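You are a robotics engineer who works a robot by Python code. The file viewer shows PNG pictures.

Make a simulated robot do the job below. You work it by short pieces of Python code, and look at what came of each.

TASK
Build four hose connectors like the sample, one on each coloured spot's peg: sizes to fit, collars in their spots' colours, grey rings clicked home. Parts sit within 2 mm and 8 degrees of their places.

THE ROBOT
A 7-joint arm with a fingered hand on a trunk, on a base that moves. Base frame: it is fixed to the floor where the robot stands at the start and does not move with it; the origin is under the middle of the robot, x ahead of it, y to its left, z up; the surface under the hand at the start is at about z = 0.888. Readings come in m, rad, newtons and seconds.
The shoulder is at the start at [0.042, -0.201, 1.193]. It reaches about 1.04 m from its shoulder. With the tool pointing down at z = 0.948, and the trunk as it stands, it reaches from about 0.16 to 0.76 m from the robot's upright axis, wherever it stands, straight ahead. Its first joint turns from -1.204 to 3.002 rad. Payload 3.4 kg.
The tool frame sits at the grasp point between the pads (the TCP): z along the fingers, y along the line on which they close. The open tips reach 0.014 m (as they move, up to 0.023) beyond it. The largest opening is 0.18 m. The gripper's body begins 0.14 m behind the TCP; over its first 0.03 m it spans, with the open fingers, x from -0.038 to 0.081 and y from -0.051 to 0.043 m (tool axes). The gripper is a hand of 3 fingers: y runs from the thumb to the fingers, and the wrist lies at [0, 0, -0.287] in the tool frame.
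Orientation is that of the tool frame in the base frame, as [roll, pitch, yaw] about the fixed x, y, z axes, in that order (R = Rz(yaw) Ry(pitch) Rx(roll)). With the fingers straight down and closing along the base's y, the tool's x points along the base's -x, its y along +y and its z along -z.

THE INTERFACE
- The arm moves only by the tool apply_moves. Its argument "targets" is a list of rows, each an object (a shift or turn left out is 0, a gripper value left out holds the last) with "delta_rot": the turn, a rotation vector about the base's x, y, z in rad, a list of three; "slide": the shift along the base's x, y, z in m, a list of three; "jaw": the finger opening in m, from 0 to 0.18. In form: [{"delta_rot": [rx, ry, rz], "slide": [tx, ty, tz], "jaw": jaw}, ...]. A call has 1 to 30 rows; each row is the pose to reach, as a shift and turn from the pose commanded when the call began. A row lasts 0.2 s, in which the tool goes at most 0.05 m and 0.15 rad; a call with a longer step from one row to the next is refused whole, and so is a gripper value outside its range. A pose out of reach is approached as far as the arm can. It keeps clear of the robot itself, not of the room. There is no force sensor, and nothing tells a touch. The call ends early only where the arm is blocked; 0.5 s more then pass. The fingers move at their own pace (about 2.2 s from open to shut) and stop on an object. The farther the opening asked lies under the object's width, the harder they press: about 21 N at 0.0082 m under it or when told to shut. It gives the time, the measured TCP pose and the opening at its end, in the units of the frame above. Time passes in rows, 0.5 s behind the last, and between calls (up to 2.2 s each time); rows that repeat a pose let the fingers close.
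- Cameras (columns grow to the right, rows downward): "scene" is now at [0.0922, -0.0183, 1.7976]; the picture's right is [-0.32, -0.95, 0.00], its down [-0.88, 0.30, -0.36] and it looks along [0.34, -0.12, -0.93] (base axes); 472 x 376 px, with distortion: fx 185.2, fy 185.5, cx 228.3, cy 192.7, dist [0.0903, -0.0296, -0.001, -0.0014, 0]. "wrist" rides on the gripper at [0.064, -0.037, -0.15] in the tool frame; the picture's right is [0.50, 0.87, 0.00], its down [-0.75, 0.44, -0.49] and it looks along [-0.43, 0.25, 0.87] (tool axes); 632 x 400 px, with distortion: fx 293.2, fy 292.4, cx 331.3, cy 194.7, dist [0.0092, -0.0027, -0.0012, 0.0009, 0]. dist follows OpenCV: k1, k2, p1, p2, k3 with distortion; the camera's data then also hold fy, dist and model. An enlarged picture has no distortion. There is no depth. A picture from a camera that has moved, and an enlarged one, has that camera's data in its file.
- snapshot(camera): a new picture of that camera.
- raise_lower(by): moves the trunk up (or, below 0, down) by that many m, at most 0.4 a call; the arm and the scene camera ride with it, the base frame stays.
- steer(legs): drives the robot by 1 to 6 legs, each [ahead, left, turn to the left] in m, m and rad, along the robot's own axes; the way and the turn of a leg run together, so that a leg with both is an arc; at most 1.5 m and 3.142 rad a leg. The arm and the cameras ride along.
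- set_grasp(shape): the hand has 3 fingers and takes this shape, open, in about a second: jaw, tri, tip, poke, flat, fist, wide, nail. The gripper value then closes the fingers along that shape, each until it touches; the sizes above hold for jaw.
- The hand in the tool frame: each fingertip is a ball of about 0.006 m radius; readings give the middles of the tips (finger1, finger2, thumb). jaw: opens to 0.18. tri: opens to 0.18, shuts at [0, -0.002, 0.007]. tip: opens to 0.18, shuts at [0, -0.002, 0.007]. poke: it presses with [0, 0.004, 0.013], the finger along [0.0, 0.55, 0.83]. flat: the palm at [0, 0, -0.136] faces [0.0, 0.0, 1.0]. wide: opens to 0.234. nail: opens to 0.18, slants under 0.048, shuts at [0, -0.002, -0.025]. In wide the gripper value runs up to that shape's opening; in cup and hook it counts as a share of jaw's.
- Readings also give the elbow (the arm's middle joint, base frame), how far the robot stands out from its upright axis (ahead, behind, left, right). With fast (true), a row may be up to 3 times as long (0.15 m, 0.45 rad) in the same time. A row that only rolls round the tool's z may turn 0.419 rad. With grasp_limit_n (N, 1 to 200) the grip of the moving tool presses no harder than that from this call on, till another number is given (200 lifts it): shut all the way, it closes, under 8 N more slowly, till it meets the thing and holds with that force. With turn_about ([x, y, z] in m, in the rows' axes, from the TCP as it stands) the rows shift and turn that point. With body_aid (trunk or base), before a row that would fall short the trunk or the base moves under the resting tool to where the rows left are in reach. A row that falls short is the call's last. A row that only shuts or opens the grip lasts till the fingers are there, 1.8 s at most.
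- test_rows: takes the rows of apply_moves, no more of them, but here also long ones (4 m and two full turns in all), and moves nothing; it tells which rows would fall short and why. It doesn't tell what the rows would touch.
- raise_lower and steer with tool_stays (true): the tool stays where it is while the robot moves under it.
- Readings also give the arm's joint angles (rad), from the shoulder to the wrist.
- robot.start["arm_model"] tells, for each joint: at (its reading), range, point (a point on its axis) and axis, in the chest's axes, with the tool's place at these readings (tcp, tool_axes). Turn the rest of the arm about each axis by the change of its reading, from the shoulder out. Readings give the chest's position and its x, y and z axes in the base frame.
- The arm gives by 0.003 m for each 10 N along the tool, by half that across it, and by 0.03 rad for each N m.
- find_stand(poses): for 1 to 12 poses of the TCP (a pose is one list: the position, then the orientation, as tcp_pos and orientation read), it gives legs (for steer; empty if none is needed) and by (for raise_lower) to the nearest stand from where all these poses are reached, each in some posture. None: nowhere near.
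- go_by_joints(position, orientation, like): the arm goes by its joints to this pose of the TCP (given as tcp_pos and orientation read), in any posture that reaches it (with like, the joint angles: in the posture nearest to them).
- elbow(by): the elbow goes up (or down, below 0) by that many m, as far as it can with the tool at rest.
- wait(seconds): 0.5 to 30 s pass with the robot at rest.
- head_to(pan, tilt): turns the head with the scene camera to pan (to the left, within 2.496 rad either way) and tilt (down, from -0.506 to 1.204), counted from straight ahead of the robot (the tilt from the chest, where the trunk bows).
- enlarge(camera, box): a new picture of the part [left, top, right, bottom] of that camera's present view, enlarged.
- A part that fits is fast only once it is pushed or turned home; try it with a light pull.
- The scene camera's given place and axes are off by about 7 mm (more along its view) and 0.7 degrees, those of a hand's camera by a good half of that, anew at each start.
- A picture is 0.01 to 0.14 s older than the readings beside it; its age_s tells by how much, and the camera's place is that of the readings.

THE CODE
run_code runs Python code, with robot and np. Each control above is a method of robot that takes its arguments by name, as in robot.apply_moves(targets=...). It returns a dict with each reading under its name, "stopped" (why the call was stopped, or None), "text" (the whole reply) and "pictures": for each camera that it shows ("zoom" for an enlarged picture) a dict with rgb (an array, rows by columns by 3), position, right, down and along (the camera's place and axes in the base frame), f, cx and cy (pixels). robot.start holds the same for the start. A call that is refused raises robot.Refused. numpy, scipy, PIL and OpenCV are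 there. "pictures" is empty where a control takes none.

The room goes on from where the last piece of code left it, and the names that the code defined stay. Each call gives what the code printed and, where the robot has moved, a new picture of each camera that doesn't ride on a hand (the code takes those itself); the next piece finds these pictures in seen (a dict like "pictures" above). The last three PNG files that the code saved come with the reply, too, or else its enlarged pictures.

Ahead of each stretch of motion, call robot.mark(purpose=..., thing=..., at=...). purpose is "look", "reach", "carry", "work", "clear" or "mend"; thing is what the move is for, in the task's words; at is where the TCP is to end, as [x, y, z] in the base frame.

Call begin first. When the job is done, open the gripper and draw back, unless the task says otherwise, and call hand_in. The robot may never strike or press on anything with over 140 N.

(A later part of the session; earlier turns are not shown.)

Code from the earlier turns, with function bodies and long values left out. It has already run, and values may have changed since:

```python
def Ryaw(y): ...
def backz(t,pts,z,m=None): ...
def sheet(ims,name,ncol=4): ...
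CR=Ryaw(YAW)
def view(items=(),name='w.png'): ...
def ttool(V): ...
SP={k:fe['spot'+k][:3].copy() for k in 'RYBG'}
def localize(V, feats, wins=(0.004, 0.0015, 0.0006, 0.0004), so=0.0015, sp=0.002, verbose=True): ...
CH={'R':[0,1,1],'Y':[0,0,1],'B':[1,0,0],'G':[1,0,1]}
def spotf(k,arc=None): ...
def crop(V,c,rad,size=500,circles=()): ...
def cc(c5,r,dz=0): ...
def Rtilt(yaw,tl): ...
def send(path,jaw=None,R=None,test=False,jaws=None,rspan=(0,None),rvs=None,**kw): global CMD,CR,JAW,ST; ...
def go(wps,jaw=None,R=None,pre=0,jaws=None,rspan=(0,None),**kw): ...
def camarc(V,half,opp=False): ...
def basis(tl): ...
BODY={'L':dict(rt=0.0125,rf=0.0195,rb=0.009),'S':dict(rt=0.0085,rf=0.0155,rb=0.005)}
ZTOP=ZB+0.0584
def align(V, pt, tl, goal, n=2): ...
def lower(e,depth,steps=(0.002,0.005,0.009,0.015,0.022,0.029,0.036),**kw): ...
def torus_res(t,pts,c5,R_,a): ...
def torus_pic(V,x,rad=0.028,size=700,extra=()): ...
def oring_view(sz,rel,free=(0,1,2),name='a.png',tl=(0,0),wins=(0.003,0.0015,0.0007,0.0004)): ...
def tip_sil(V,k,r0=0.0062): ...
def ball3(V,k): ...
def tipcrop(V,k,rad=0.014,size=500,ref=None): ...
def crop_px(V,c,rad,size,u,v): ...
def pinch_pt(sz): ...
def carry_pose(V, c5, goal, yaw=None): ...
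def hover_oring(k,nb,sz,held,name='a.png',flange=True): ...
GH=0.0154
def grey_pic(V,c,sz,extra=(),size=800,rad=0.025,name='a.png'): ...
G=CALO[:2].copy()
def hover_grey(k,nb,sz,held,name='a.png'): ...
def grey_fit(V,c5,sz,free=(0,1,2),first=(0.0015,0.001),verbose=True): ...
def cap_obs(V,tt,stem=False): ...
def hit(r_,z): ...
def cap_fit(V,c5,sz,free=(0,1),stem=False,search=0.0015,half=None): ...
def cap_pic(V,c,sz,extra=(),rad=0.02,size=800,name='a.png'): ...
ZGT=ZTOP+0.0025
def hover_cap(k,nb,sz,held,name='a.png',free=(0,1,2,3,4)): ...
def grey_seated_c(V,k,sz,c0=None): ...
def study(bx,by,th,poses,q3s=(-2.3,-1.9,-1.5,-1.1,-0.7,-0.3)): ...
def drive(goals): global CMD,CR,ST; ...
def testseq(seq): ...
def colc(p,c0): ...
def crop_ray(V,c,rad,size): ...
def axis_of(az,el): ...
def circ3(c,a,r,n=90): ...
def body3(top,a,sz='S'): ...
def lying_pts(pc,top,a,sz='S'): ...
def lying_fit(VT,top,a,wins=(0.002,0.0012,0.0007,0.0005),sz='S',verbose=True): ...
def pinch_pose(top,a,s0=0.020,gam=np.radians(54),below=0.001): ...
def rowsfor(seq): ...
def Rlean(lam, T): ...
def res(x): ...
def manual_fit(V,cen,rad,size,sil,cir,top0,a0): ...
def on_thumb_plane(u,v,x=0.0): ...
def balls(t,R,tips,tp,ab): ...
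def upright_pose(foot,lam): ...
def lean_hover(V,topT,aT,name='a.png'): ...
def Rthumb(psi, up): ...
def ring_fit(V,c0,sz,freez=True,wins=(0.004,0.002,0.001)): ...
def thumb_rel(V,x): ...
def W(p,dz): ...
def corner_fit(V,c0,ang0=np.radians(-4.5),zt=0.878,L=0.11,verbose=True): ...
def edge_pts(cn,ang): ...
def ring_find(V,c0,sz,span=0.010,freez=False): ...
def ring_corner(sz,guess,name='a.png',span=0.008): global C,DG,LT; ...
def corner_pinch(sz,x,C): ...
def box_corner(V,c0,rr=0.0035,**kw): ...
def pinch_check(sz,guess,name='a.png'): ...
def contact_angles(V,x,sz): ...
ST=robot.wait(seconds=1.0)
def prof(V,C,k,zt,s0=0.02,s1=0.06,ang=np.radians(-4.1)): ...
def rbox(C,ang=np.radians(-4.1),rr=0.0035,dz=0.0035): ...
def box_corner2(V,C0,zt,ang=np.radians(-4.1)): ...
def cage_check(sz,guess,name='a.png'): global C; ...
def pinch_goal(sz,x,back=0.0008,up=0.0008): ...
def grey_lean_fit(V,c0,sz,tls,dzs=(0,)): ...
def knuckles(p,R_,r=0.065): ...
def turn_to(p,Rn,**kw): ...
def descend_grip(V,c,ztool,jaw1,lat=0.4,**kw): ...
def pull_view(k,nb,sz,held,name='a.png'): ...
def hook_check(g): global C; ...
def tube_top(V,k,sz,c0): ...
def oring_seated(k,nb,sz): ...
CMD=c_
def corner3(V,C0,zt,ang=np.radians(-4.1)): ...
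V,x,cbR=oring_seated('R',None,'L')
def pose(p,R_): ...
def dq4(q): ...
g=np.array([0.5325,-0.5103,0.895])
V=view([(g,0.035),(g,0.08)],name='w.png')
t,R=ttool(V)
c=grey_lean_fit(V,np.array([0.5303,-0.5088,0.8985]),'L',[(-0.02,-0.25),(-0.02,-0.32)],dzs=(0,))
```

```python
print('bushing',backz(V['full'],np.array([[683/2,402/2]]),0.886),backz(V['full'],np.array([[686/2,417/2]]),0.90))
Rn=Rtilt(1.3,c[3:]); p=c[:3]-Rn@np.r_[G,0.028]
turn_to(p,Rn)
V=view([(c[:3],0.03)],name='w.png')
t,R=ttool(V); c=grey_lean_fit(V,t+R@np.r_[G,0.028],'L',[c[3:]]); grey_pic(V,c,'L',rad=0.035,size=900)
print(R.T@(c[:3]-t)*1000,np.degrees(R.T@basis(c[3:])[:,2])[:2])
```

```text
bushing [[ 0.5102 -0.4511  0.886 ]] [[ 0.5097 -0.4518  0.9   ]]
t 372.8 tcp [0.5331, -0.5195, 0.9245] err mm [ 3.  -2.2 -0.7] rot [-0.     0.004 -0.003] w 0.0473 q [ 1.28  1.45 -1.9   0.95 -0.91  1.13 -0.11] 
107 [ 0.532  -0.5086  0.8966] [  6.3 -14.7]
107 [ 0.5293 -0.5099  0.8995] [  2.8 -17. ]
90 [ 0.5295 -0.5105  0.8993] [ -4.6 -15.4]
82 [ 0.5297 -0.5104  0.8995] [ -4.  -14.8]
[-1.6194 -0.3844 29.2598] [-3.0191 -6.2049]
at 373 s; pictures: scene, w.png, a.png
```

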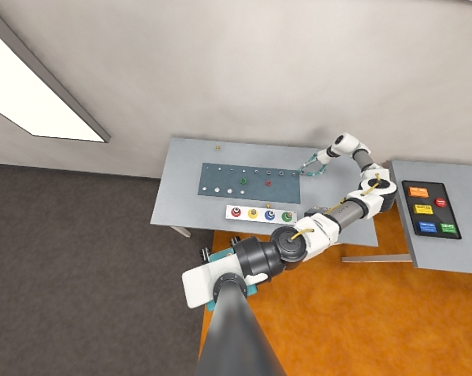

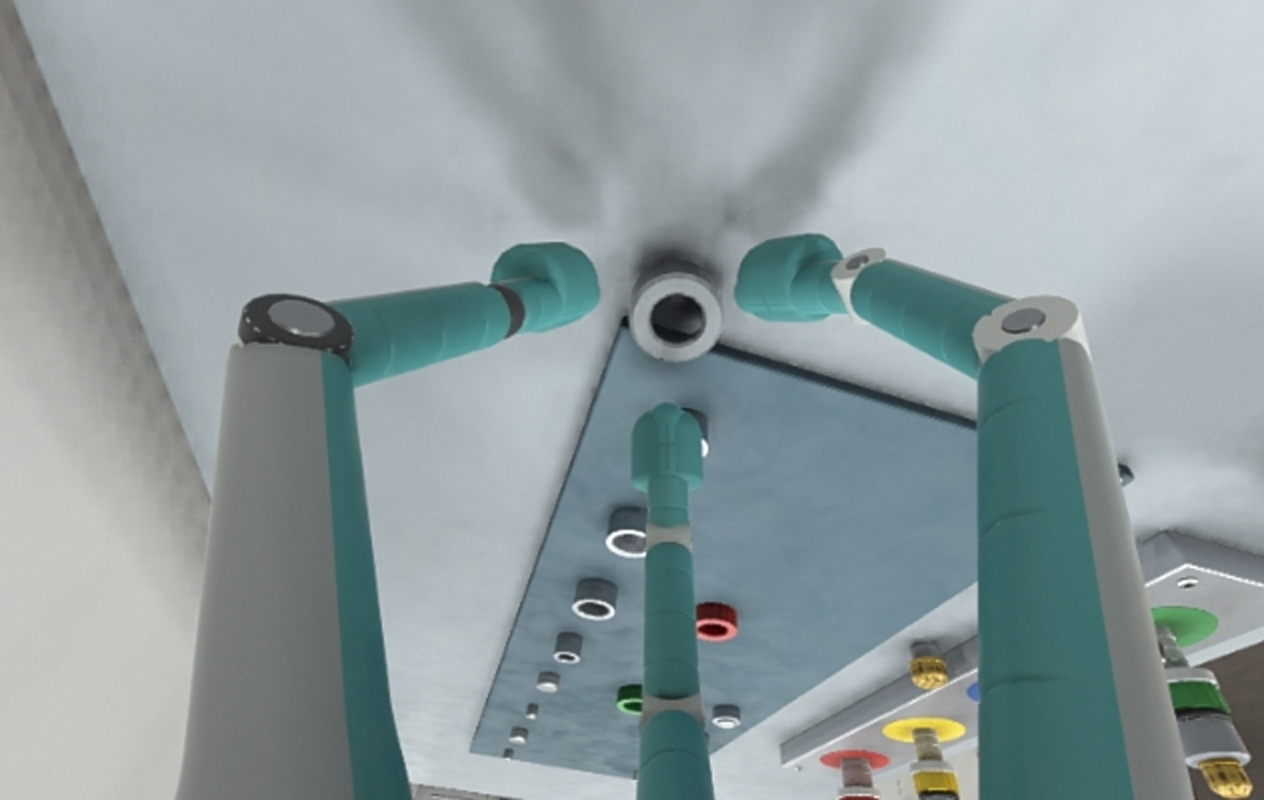

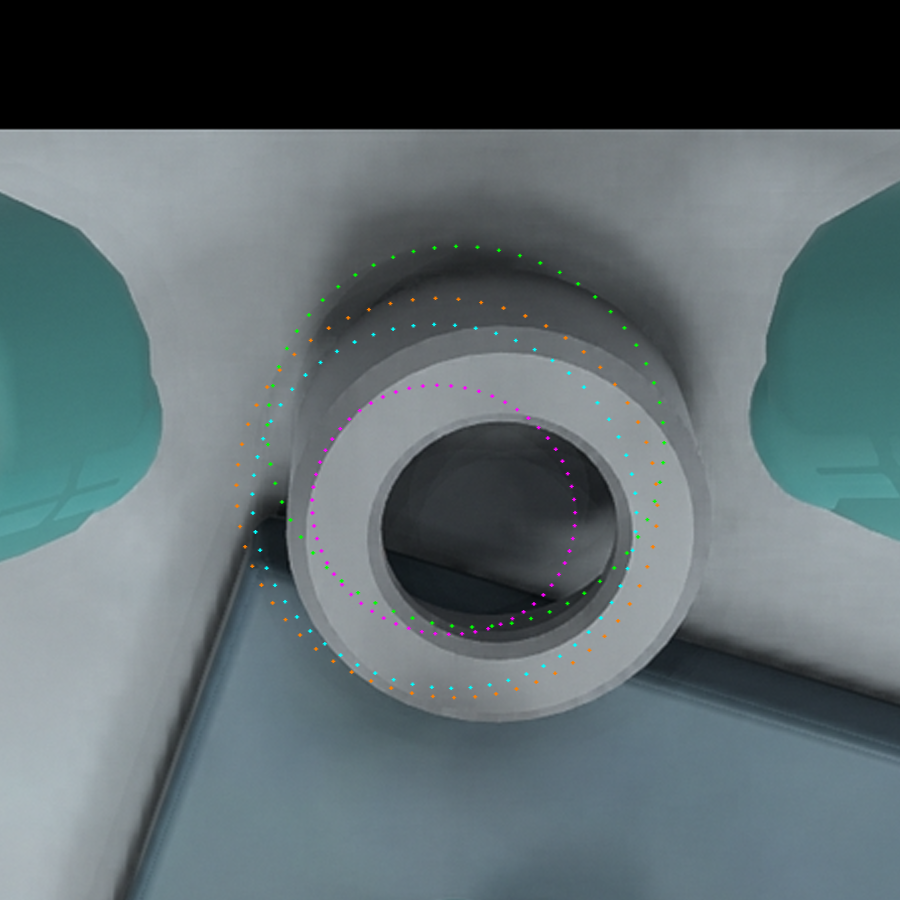

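```python
c=grey_lean_fit(V,np.array([0.5275,-0.5085,0.8985]),'L',[np.tan(np.radians([-1,-15.9]))]); grey_pic(V,c,'L',rad=0.035,size=900)
print(t,R.T@(c[:3]-t)*1000,np.degrees(R.T@basis(c[3:])[:,2])[:2])
```

```text
369 [ 0.5275 -0.5086  0.8981] [ -1.3 -15.8]
368 [ 0.5275 -0.5086  0.8981] [ -1.3 -15.8]
364 [ 0.5275 -0.5086  0.8981] [ -1.4 -15.8]
360 [ 0.5275 -0.5086  0.8981] [ -1.4 -15.9]
[ 0.5309 -0.518   0.9243] [-0.8109  4.0996 27.7021] [0.0047 0.5645]
at 373 s; pictures: a.png
```

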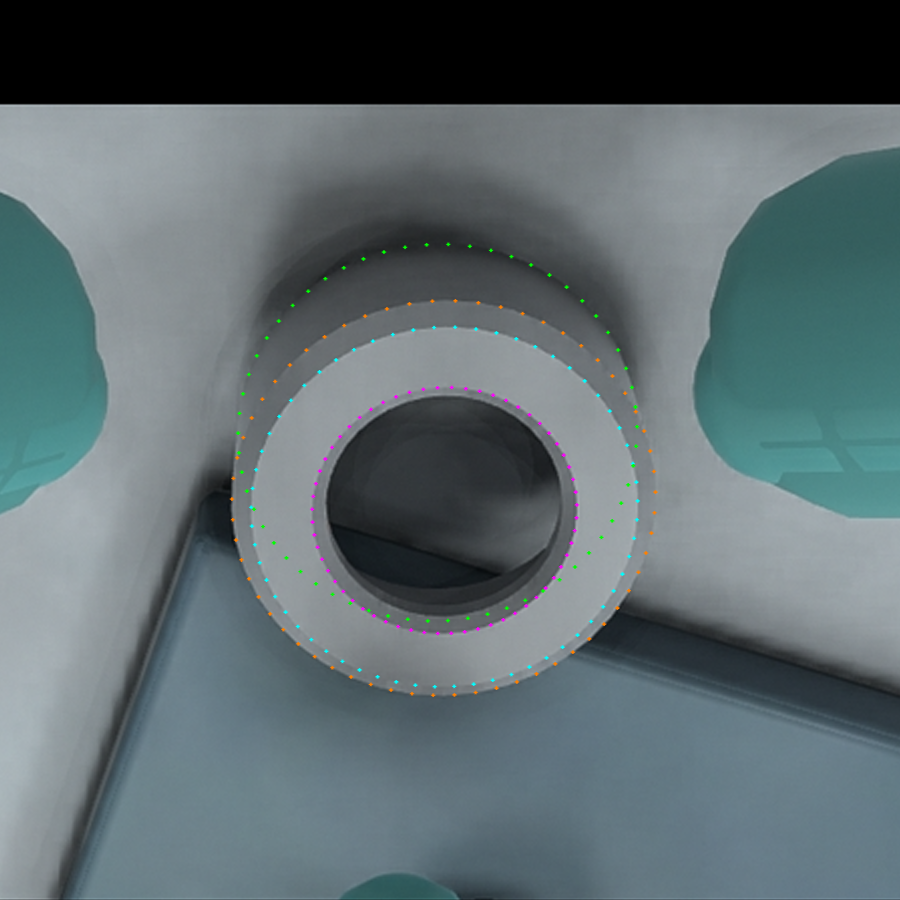

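```python
CMD=CMD+np.array([0.0025,-0.001,-0.0005])
descend_grip(V,c,0.003,0.0242,lat=0.35)
V=view([(CMD+CR@np.array([0,0,0.008]),0.028)],name=None)
t,R=ttool(V); c=grey_fit(V,np.r_[t+R@np.r_[G,0.003],c[3:]],'L',free=(0,1,2,3,4))
grey_pic(V,c,'L',rad=0.03,size=900); print(ST['fingertips'])
```

```text
t 375.3 tcp [0.53, -0.5116, 0.9007] err mm [ 0.5 -0.9 -0.4] rot [ 0.001  0.004 -0.003] w 0.0314 q [ 1.23  1.44 -1.91  0.96 -0.87  1.07 -0.13] 
c [ 0.5293 -0.5089  0.9   ] tilt deg [ -1.5 -15.9] r [10.  14.6 16.1] dz [  0.   -1.5 -15.4] med 0.022 n [120, 104, 97]
top in tool [-0.9376 -0.1872  1.349 ] axis [0.1817 0.7472]
[[0.016, 0.0095, 0.006], [-0.0164, 0.0107, 0.0066], [0.0001, -0.0197, 0.0055]]
at 375 s; pictures: scene, a.png
```

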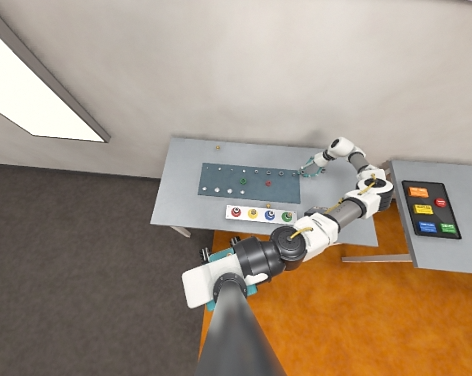

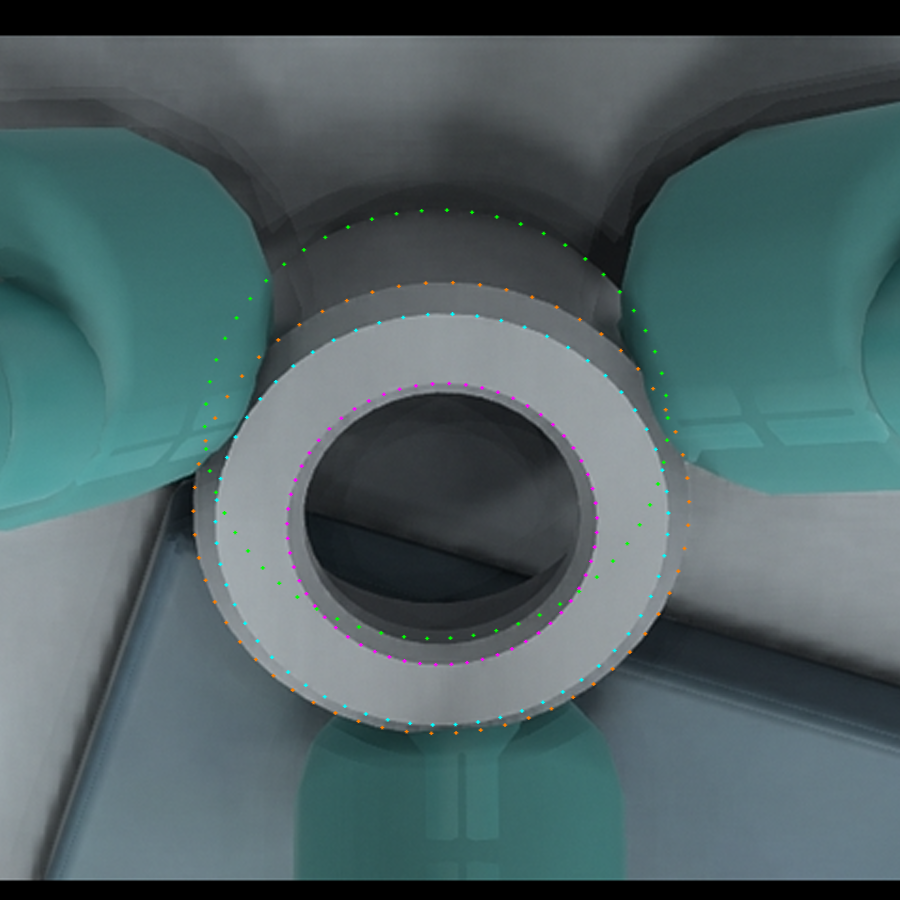

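```python
t,R=ttool(V); held=R.T@(c[:3]-t); print(held,CMD)
p,Rn=carry_pose(V,c,np.r_[cbR[:2],ZTOP+GH+0.007],yaw=1.3); print(p)
robot.mark(purpose='carry',thing='large grey ring to the red connector',at=[float(a) for a in p-[0,0,0.02]])
go([CMD+[0,-0.008,0.04],[0.47,-0.42,0.99],[0.30,-0.13,1.005],p+[0,0,0.018],p],R=Rn,rspan=(2,-4),rc=0.035)
V,c,e=hover_grey('R',None,'L',held)
```

```text
[-0.0009 -0.0002  0.0013] [ 0.5295 -0.5107  0.9011]
[ 0.2522 -0.0816  0.981 ]
t 379.9 tcp [0.2519, -0.0818, 0.9826] err mm [-0.3 -0.2  1.6] rot [ 0.008  0.008 -0.009] w 0.0315 q [ 1.39  1.01 -1.74  2.31 -1.84  1.39  1.96] 
dpose [ 0.1  -1.94 -0.3  -0.27 -0.02  0.02] sd [0.36 0.36 0.63 1.48 1.47 1.5 ] [(118, 0.042)]
tool [ 0.2517 -0.0826  0.9835] cmd [ 0.2522 -0.0816  0.981 ]
c [ 0.2534 -0.0816  0.982 ] tilt deg [ 1.6 -0.8] r [10.  14.6 16.1] dz [  0.   -1.5 -15.4] med 0.03 n [120, 82, 88]
top in tool [-1.3699 -1.3421  1.4769] axis [ 0.1428 -0.3209]
flange-peg [ 0.0221 -0.4354]
grey bottom - tube top [ 0.2097 -0.5264  9.4426] top - tube top 24.835232373448534
at 380 s; pictures: scene, a.png
```

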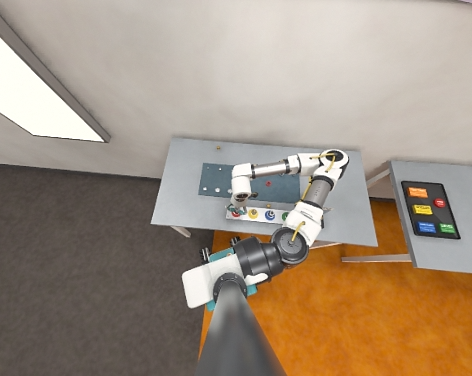

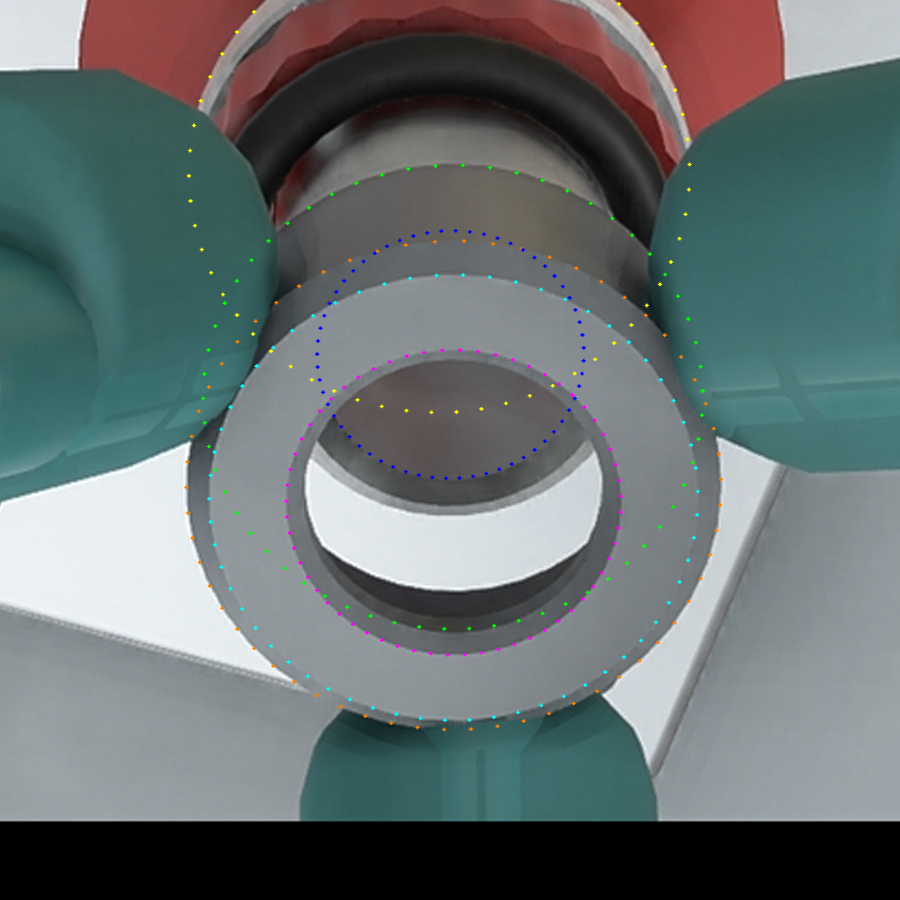

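```python
bot=c[:3]-basis(c[3:])[:,2]*GH
p,Rn=align(V,bot,c[3:],bot-e+[0,0,0.0025]); print((p-CMD)*1000)
turn_to(p,Rn)
t,R=ttool(V); held=R.T@(c[:3]-t)
V,c,e=hover_grey('R',None,'L',held)
```

```text
[-0.6685  0.7749 -6.9662]
t 380.9 tcp [0.2523, -0.0802, 0.9744] err mm [0.7 0.6 0.4] rot [ 0.006  0.006 -0.007] w 0.0317 q [ 1.38  0.98 -1.75  2.32 -1.9   1.41  2.  ] 
dpose [-0.06 -0.76  0.18 -0.1   0.    0.01] sd [0.35 0.35 0.73 1.48 1.48 1.5 ] [(112, 0.045)]
tool [ 0.251  -0.0816  0.975 ] cmd [ 0.2516 -0.0808  0.974 ]
c [ 0.253  -0.0805  0.9736] tilt deg [0.3 0.5] r [10.  14.6 16.1] dz [  0.   -1.5 -15.4] med 0.031 n [120, 95, 95]
top in tool [-1.624  -1.5699  1.44  ] axis [-0.2388 -0.6389]
flange-peg [ 0.0251 -0.4155]
grey bottom - tube top [0.1556 0.1971 1.0032] top - tube top 16.402502016837794
at 381 s; pictures: scene, a.png
```

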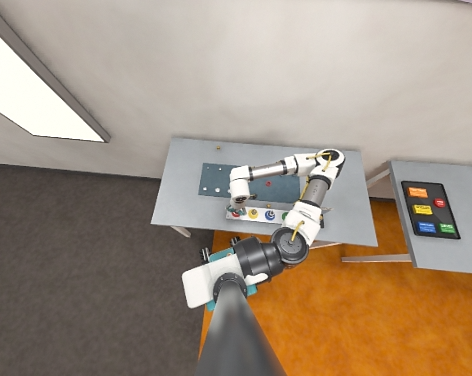

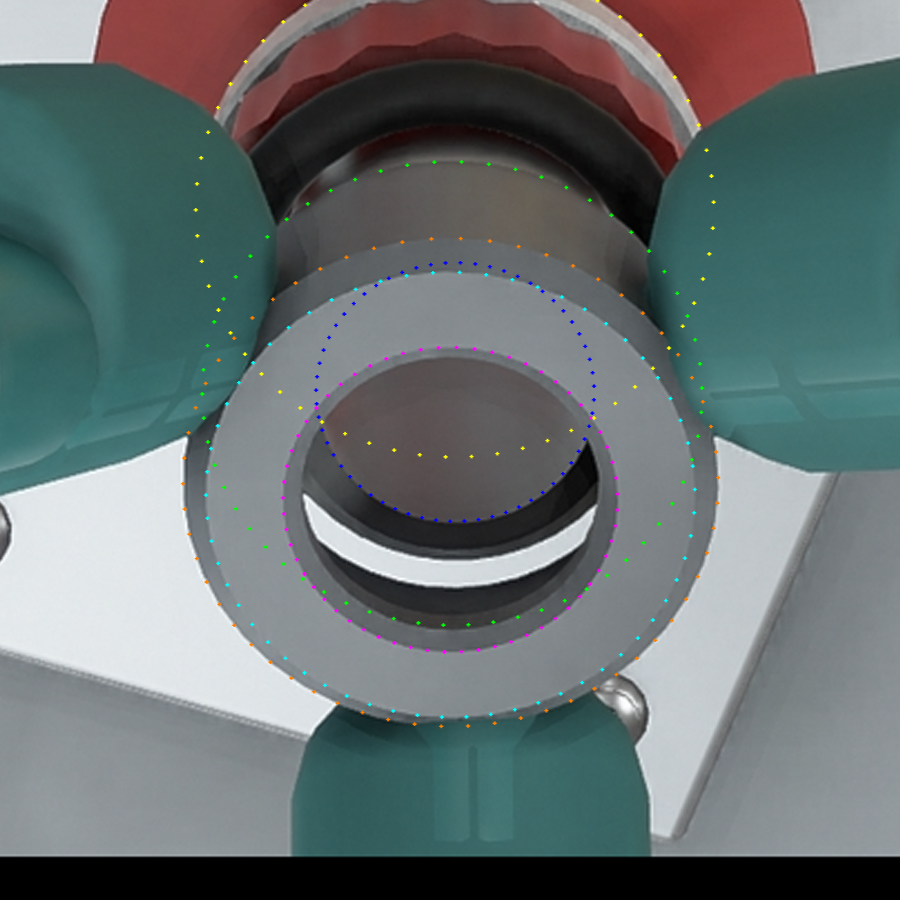

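```python
lower(e*0.5,0.0139,steps=(0.0015,0.004,0.008))
t,R=ttool(V); held=R.T@(c[:3]-t)
V,c,e=hover_grey('R',None,'L',held)
```

```text
t 382.4 tcp [0.2519, -0.0816, 0.9617] err mm [ 0.4 -0.7  1.6] rot [ 0.005  0.004 -0.007] w 0.0313 q [ 1.35  0.97 -1.76  2.3  -1.93  1.4   2.  ] 
dpose [ 0.14 -2.11  0.44 -0.25 -0.01  0.01] sd [0.34 0.35 0.87 1.48 1.48 1.5 ] [(100, 0.041)]
tool [ 0.2512 -0.0817  0.9617] cmd [ 0.2515 -0.0809  0.9601]
c [ 0.2532 -0.0807  0.9606] tilt deg [0.1 0. ] r [10.  14.6 16.1] dz [  0.   -1.5 -15.4] med 0.033 n [120, 96, 95]
top in tool [-1.4603 -1.6517  1.1184] axis [ 0.2274 -0.7249]
flange-peg [ 0.3564 -0.2997]
grey bottom - tube top [  0.0674  -0.0139 -12.0497] top - tube top 3.350245957975617
at 382 s; pictures: scene, a.png
```

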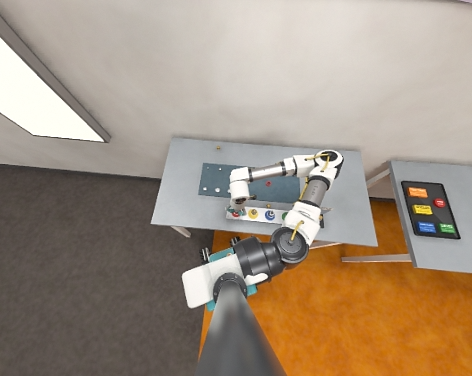

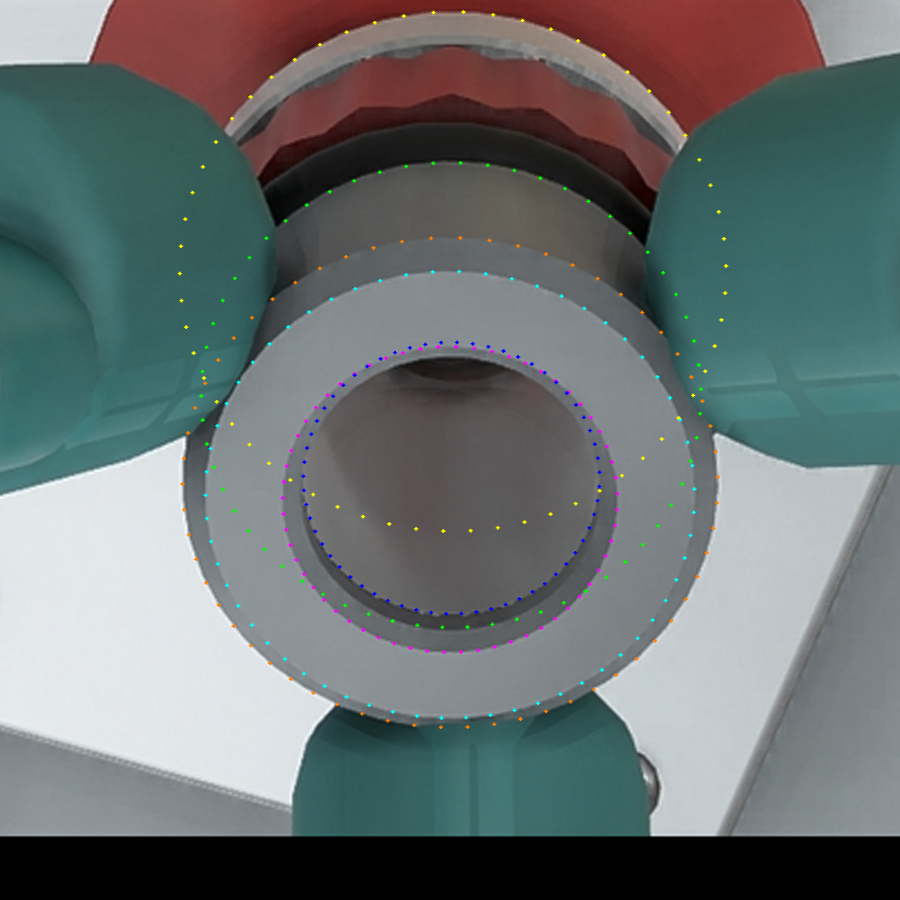

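```python
robot.mark(purpose='work',thing='large grey ring on the red connector (press home)',at=[float(a) for a in CMD-[0,0,0.0075]])
c0=CMD.copy(); im0=crop(V,c[:3]+CR@np.array([-0.007,0.004,0]),0.008,600)
send([c0-[0,0,0.002],c0-[0,0,0.0045],c0-[0,0,0.0065],c0-[0,0,0.0075]])
t,R=ttool(V); held=R.T@(c[:3]-t)
V,c,e=hover_grey('R',None,'L',held-[0,0,0.001])
sheet([im0,crop(V,c[:3]+CR@np.array([-0.007,0.004,0]),0.008,600)],'b.png',2)
```

```text
t 383.6 tcp [0.2507, -0.0799, 0.9593] err mm [-0.8  1.   6.7] rot [ 0.006 -0.    -0.008] w 0.0332 q [ 1.35  0.97 -1.76  2.3  -1.94  1.4   2.  ] 
dpose [-0.41 -1.35 -0.01 -0.17  0.05  0.03] sd [0.33 0.34 0.84 1.48 1.48 1.5 ] [(101, 0.044)]
tool [ 0.2508 -0.0811  0.9595] cmd [ 0.2515 -0.0809  0.9526]
c [ 0.2529 -0.0807  0.9607] tilt deg [-0.3 -0. ] r [10.  14.6 16.1] dz [  0.   -1.5 -15.4] med 0.019 n [120, 107, 97]
top in tool [-0.9153 -1.9118 -1.1947] axis [ 0.3285 -0.6264]
flange-peg [ 0.2593 -0.2244]
grey bottom - tube top [ -0.045   -0.0492 -11.8692] top - tube top 3.5306550336026143
at 384 s; pictures: scene, a.png, b.png
```

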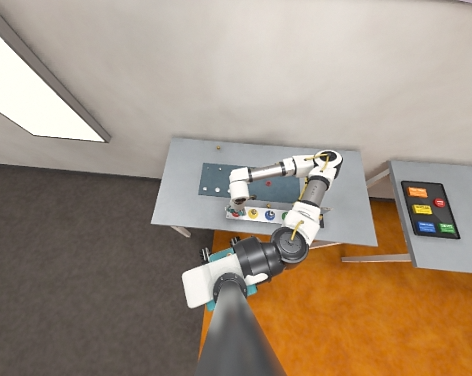

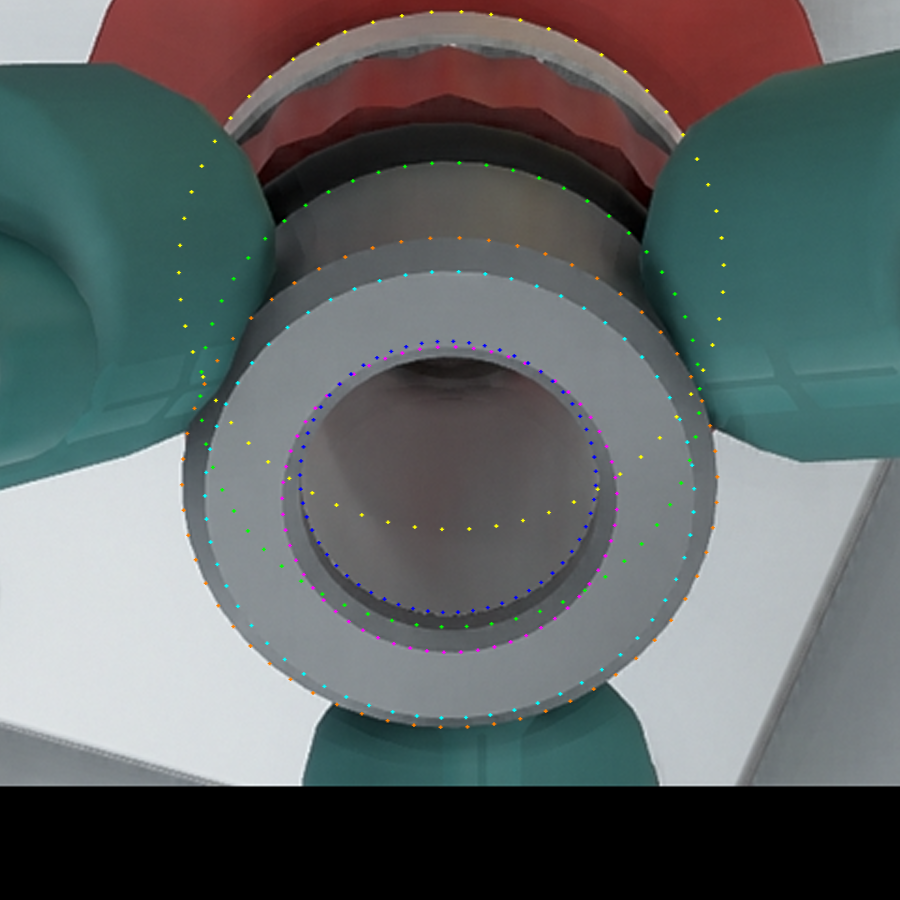

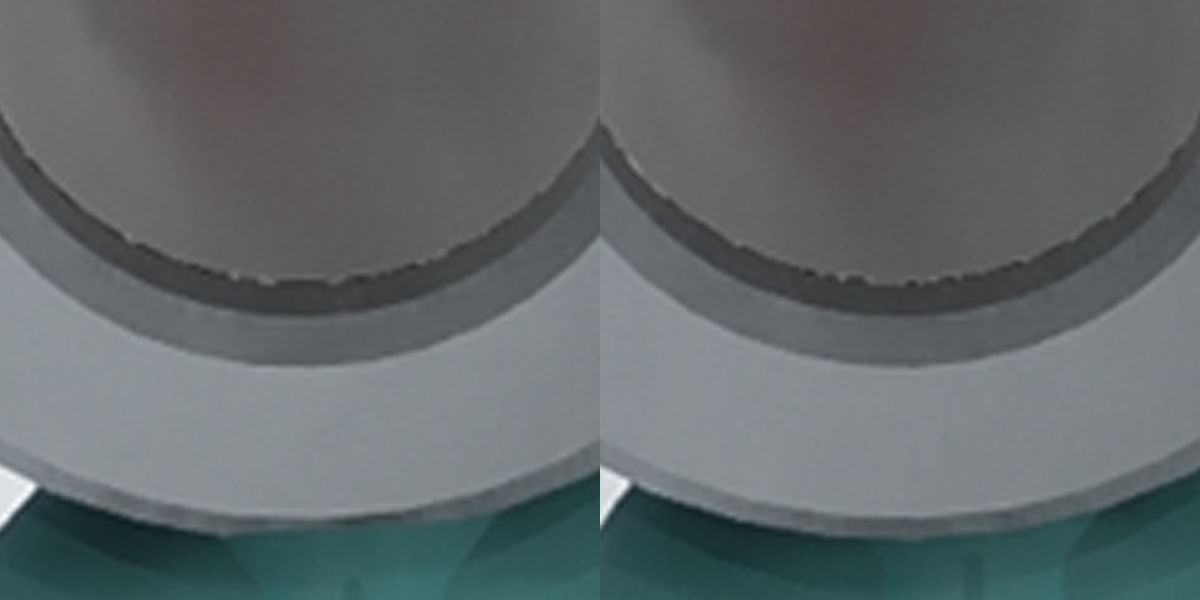

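```python
def pull_view(k,nb,sz,held,name='a.png'):
    V=view([(CMD+CR@held+[0,0,-0.012],0.032),(SP[k],0.04)]+([(SP[nb],0.04)] if nb else []),name=None)
    localize(V,[(SP[k],0.030,dict(pol=1,chan=CH[k],arc=camarc(V,85)),0.0003)]+([spotf(nb)] if nb else []))
    t,R=ttool(V); c=grey_fit(V,np.r_[t+R@held,0,0],sz,free=(0,1,2,3,4))
    print('grey top - seated tube top',(c[2]-ZTOP)*1000)
    B=BODY[sz]
    grey_pic(V,c,sz,[cc(c,B['rf'],-0.0028-0.0347),(np.r_[c[:2],ZTOP-0.0347],B['rf'])],rad=0.034,size=900,name=name)
    return V,c
robot.mark(purpose='work',thing='large grey ring on the red connector (light pull check)',at=[float(a) for a in CMD+[0,0,0.012]])
t,R=ttool(V); held=R.T@(c[:3]-t); c0=CMD.copy()
send([c0+[0,0,0.003],c0+[0,0,0.007],c0+[0,0,0.0105],c0+[0,0,0.012]])
V,c=pull_view('R',None,'L',held+[0,0,0.001])
```

```text
t 384.9 tcp [0.2525, -0.0809, 0.9646] err mm [1. 0. 0.] rot [ 0.007  0.005 -0.008] w 0.0328 q [ 1.39  0.97 -1.78  2.31 -1.91  1.39  2.01] 
dpose [ 0.52 -1.55 -0.4  -0.21 -0.06 -0.01] sd [0.34 0.35 0.86 1.48 1.48 1.5 ] [(103, 0.042)]
c [ 0.2529 -0.0811  0.9639] tilt deg [-0.4 -0.5] r [10.  14.6 16.1] dz [  0.   -1.5 -15.4] med 0.036 n [119, 92, 94]
top in tool [-1.1092 -1.3793  0.893 ] axis [ 0.7381 -0.3929]
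grey top - seated tube top 6.7411038740271545
at 385 s; pictures: scene, a.png
```

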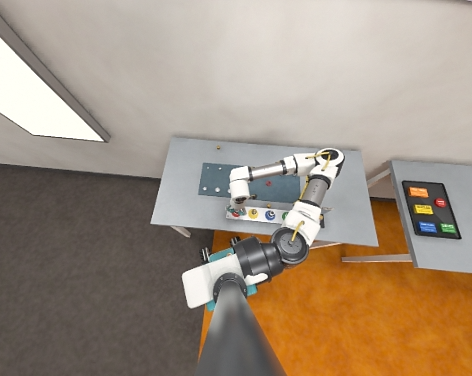

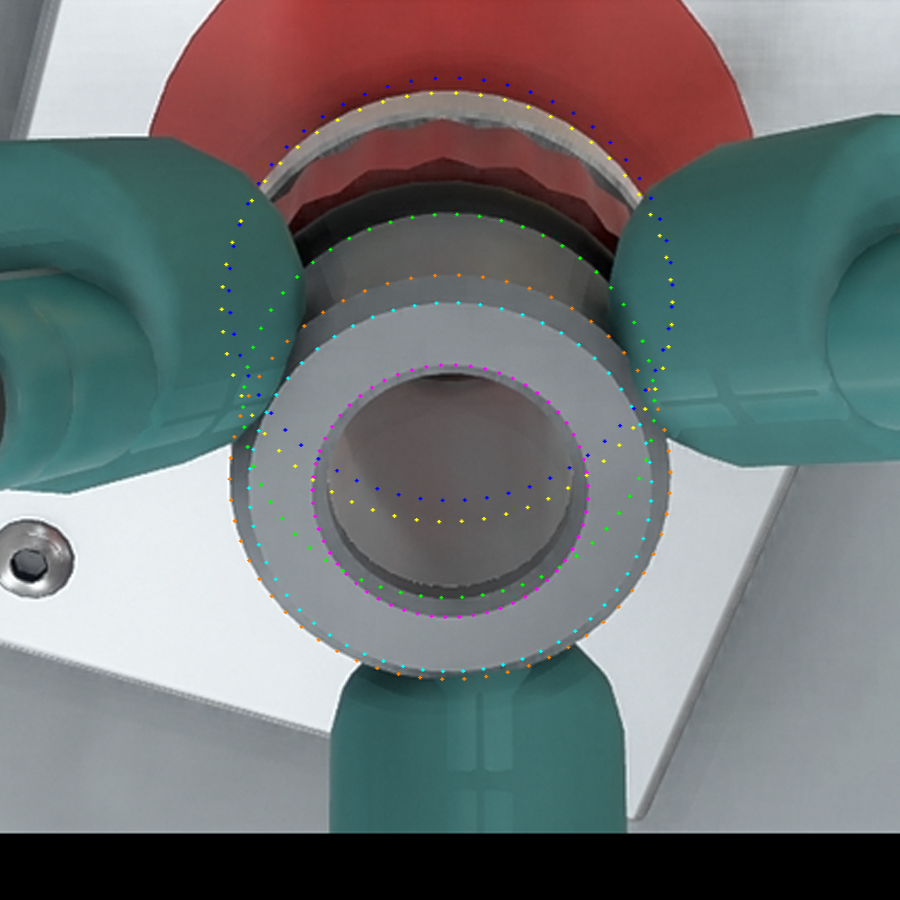

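```python
robot.mark(purpose='work',thing='red connector (set back on its peg)',at=[float(a) for a in CMD-[0,0,0.0043]])
c0=CMD.copy()
send([c0-[0,0,0.002],c0-[0,0,0.0037],c0-[0,0,0.0043]])
robot.mark(purpose='clear',thing='large grey ring on the red connector',at=[float(a) for a in CMD])
send([CMD.copy()],jaw=0.046)
V=view([(SP['R']+[0,0,0.045],0.036),(SP['R'],0.04)],name=None)
localize(V,[(SP['R'],0.030,dict(pol=1,chan=CH['R'],arc=camarc(V,110)),0.0003)])
cg_R=grey_fit(V,np.r_[SP['R'][:2],ZGT,0,0],'L',free=(0,1,2,3,4))
print((cg_R[:3]-np.r_[SP['R'][:2],ZTOP])*1000)
grey_pic(V,cg_R,'L',[(np.r_[cg_R[:2],ZTOP-0.0347],BODY['L']['rf'])],rad=0.034,size=900,name='b.png')
g=np.array([0.5476,-0.646,0.8934])
robot.mark(purpose='reach',thing='second large grey ring',at=[float(g[0]),float(g[1]),0.8965])
go([CMD+[0,0,0.04],[0.33,-0.15,1.008],[0.53,-0.61,0.975],np.r_[g[:2]+[-0.001,-0.001],0.926]],R=Ryaw(1.3),rspan=(2,None),rc=0.03)
V=view([(g,0.03)],name='w.png')
sheet([crop(V,g,0.03,900,[(g,0.0146)])],'a.png',1)
```

```text
t 385.6 tcp [0.2517, -0.0814, 0.9615] err mm [ 0.2 -0.5  1.2] rot [ 0.007  0.005 -0.008] w 0.0328 q [ 1.39  0.97 -1.78  2.31 -1.91  1.39  2.01] 
t 386.7 tcp [0.2519, -0.0815, 0.9611] err mm [ 0.4 -0.6  0.8] rot [ 0.006  0.004 -0.008] w 0.046 q [ 1.39  0.97 -1.78  2.31 -1.92  1.39  2.01] 
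dpose [ 0.25 -2.74 -0.69 -0.35 -0.03  0.01] sd [0.34 0.35 0.96 1.48 1.48 1.5 ] [(76, 0.005)]
c [ 0.2532 -0.0806  0.9609] tilt deg [-0.1 -0.1] r [10.  14.6 16.1] dz [  0.   -1.5 -15.4] med 0.005 n [115, 113, 119]
top in tool [-0.9818 -0.8756  0.4321] axis [ 0.343  -0.4687]
[ 0.5099 -0.1568  3.7338]
t 392.0 tcp [0.5473, -0.6476, 0.926] err mm [ 0.7 -0.6 -0. ] rot [ 0.002  0.003 -0.005] w 0.0468 q [ 1.29  1.36 -1.9   0.64 -1.1   1.18 -0.19]
at 392 s; pictures: scene, b.png, w.png, a.png
```

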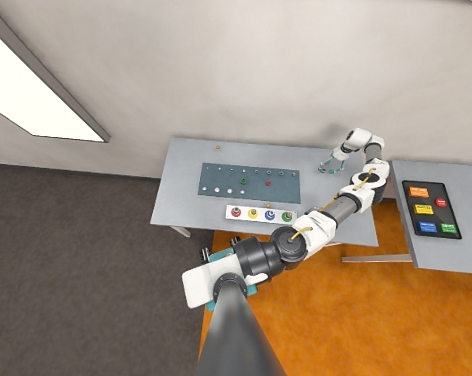

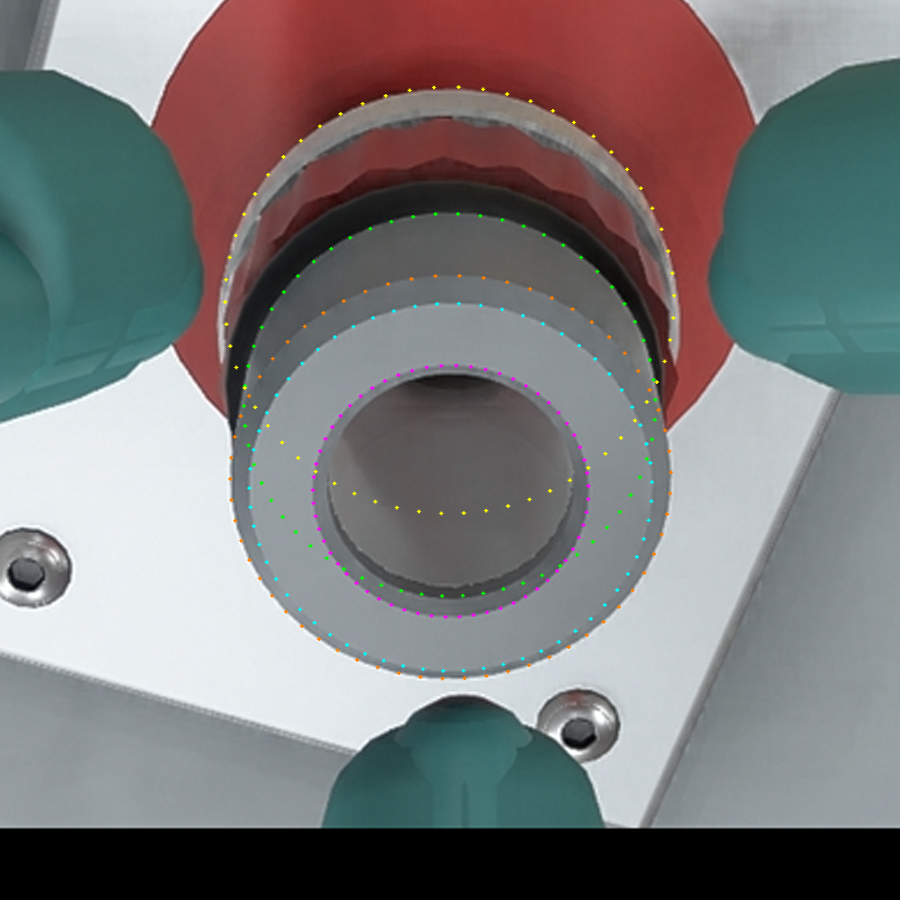

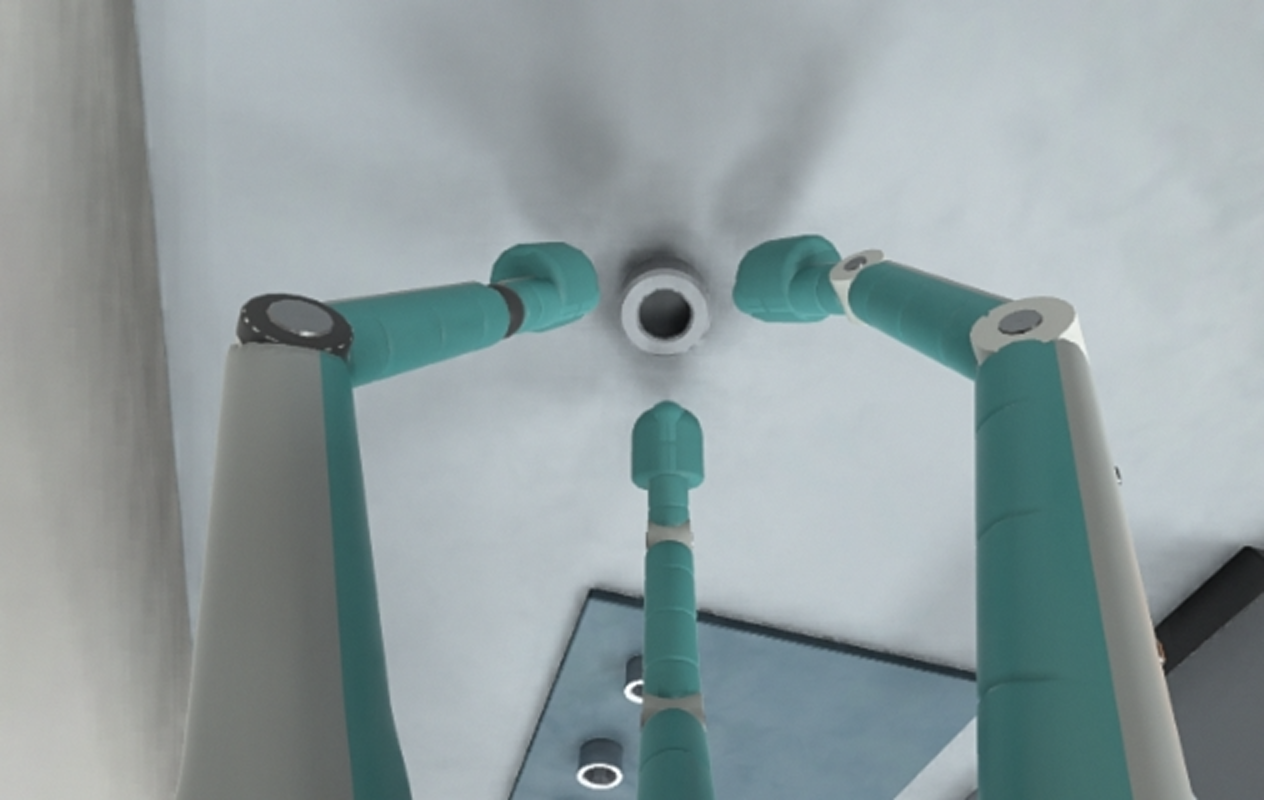

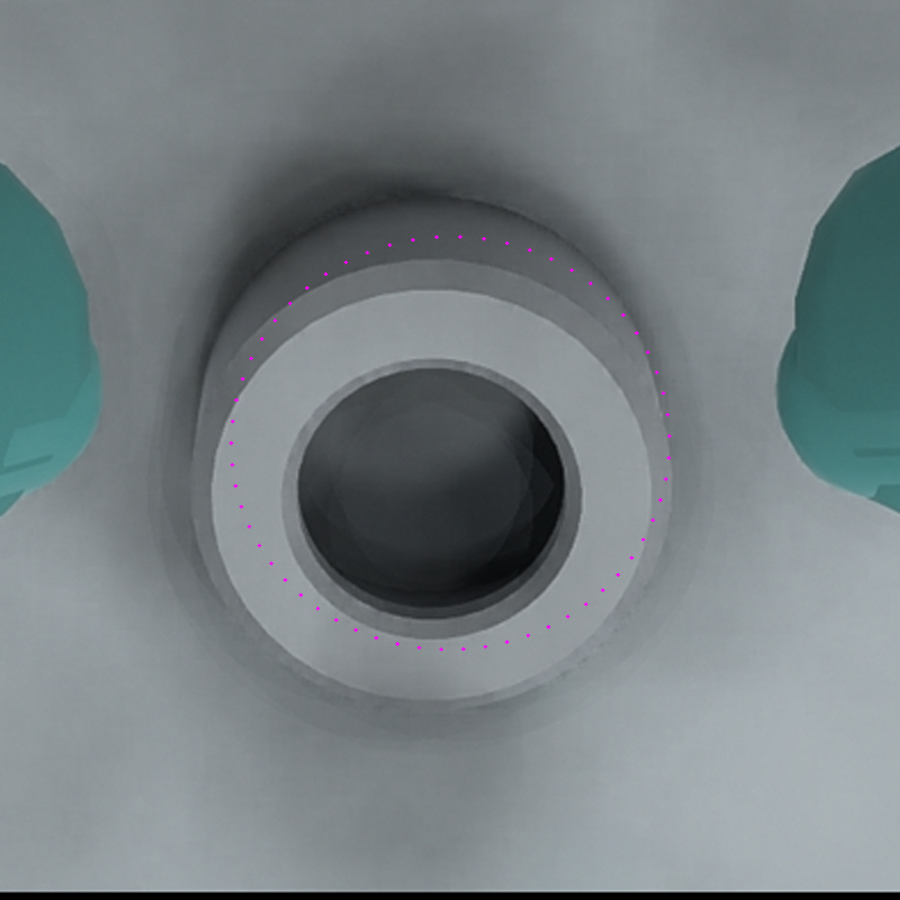

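```python
c=grey_lean_fit(V,np.array([0.5479,-0.6421,0.8934]),'L',[(0,0)]); grey_pic(V,c,'L',rad=0.03,size=900)
t,R=ttool(V); print(t,R.T@(c[:3]-t)*1000,np.degrees(R.T@basis(c[3:])[:,2])[:2])
```

```text
403 [ 0.548  -0.6425  0.8944] [ 0.2 -1.7]
401 [ 0.548  -0.6425  0.8944] [ 0.2 -1.8]
400 [ 0.548  -0.6425  0.8944] [ 0.2 -1.8]
398 [ 0.548  -0.6425  0.8944] [ 0.2 -1.7]
[ 0.5481 -0.6462  0.9277] [-3.4139  0.9077 33.3913] [ 1.377  -0.4067]
at 392 s; pictures: a.png
```

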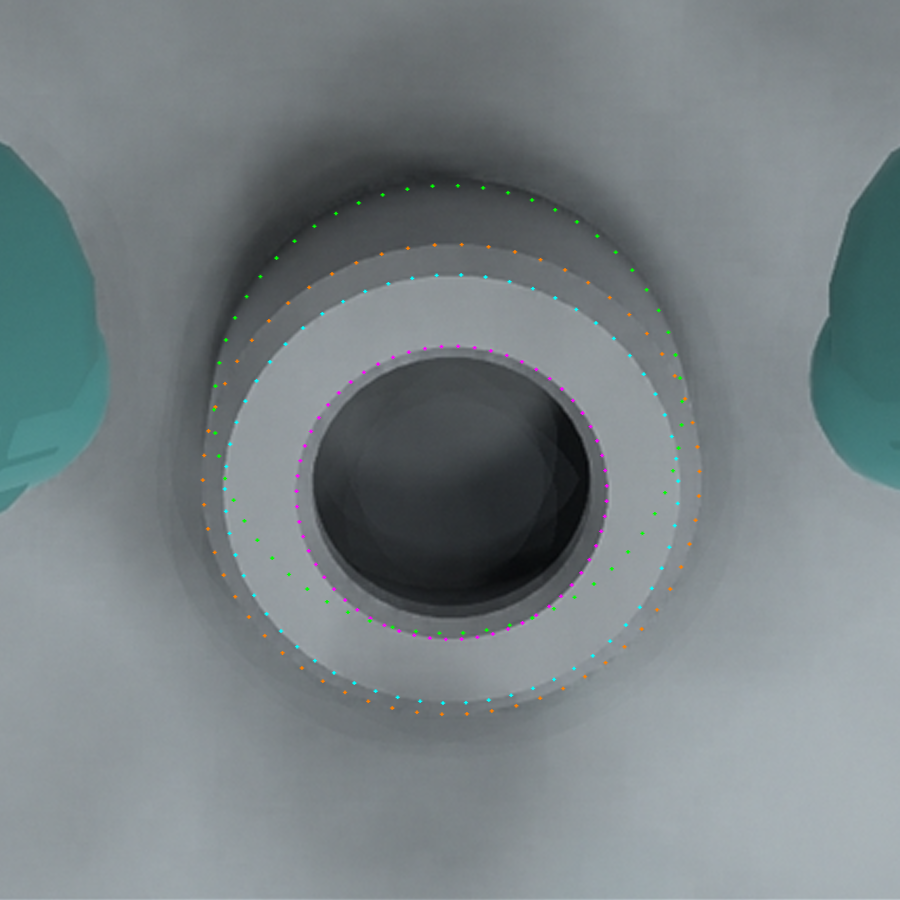

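```python
descend_grip(V,c,0.0035,0.0242,lat=0.4)
V=view([(CMD+CR@np.array([0,0,0.008]),0.028)],name=None)
t,R=ttool(V); c=grey_fit(V,np.r_[t+R@np.r_[G,0.003],0,0],'L',free=(0,1,2,3,4))
grey_pic(V,c,'L',rad=0.03,size=900); print(ST['fingertips'])
```

```text
t 394.7 tcp [0.547, -0.644, 0.8954] err mm [ 0.1  0.4 -0.7] rot [ 0.002  0.003 -0.005] w 0.0341 q [ 1.19  1.32 -1.89  0.59 -1.01  1.12 -0.22] 
c [ 0.5474 -0.6425  0.8966] tilt deg [-1.9 -0. ] r [10.  14.6 16.1] dz [  0.   -1.5 -15.4] med 0.024 n [120, 116, 99]
top in tool [-0.8052 -1.0166 -0.4188] axis [0.2872 2.1059]
[[0.0147, 0.0098, 0.0063], [-0.0154, 0.0095, 0.0064], [-0.0014, -0.0198, 0.0049]]
at 395 s; pictures: scene, a.png
```

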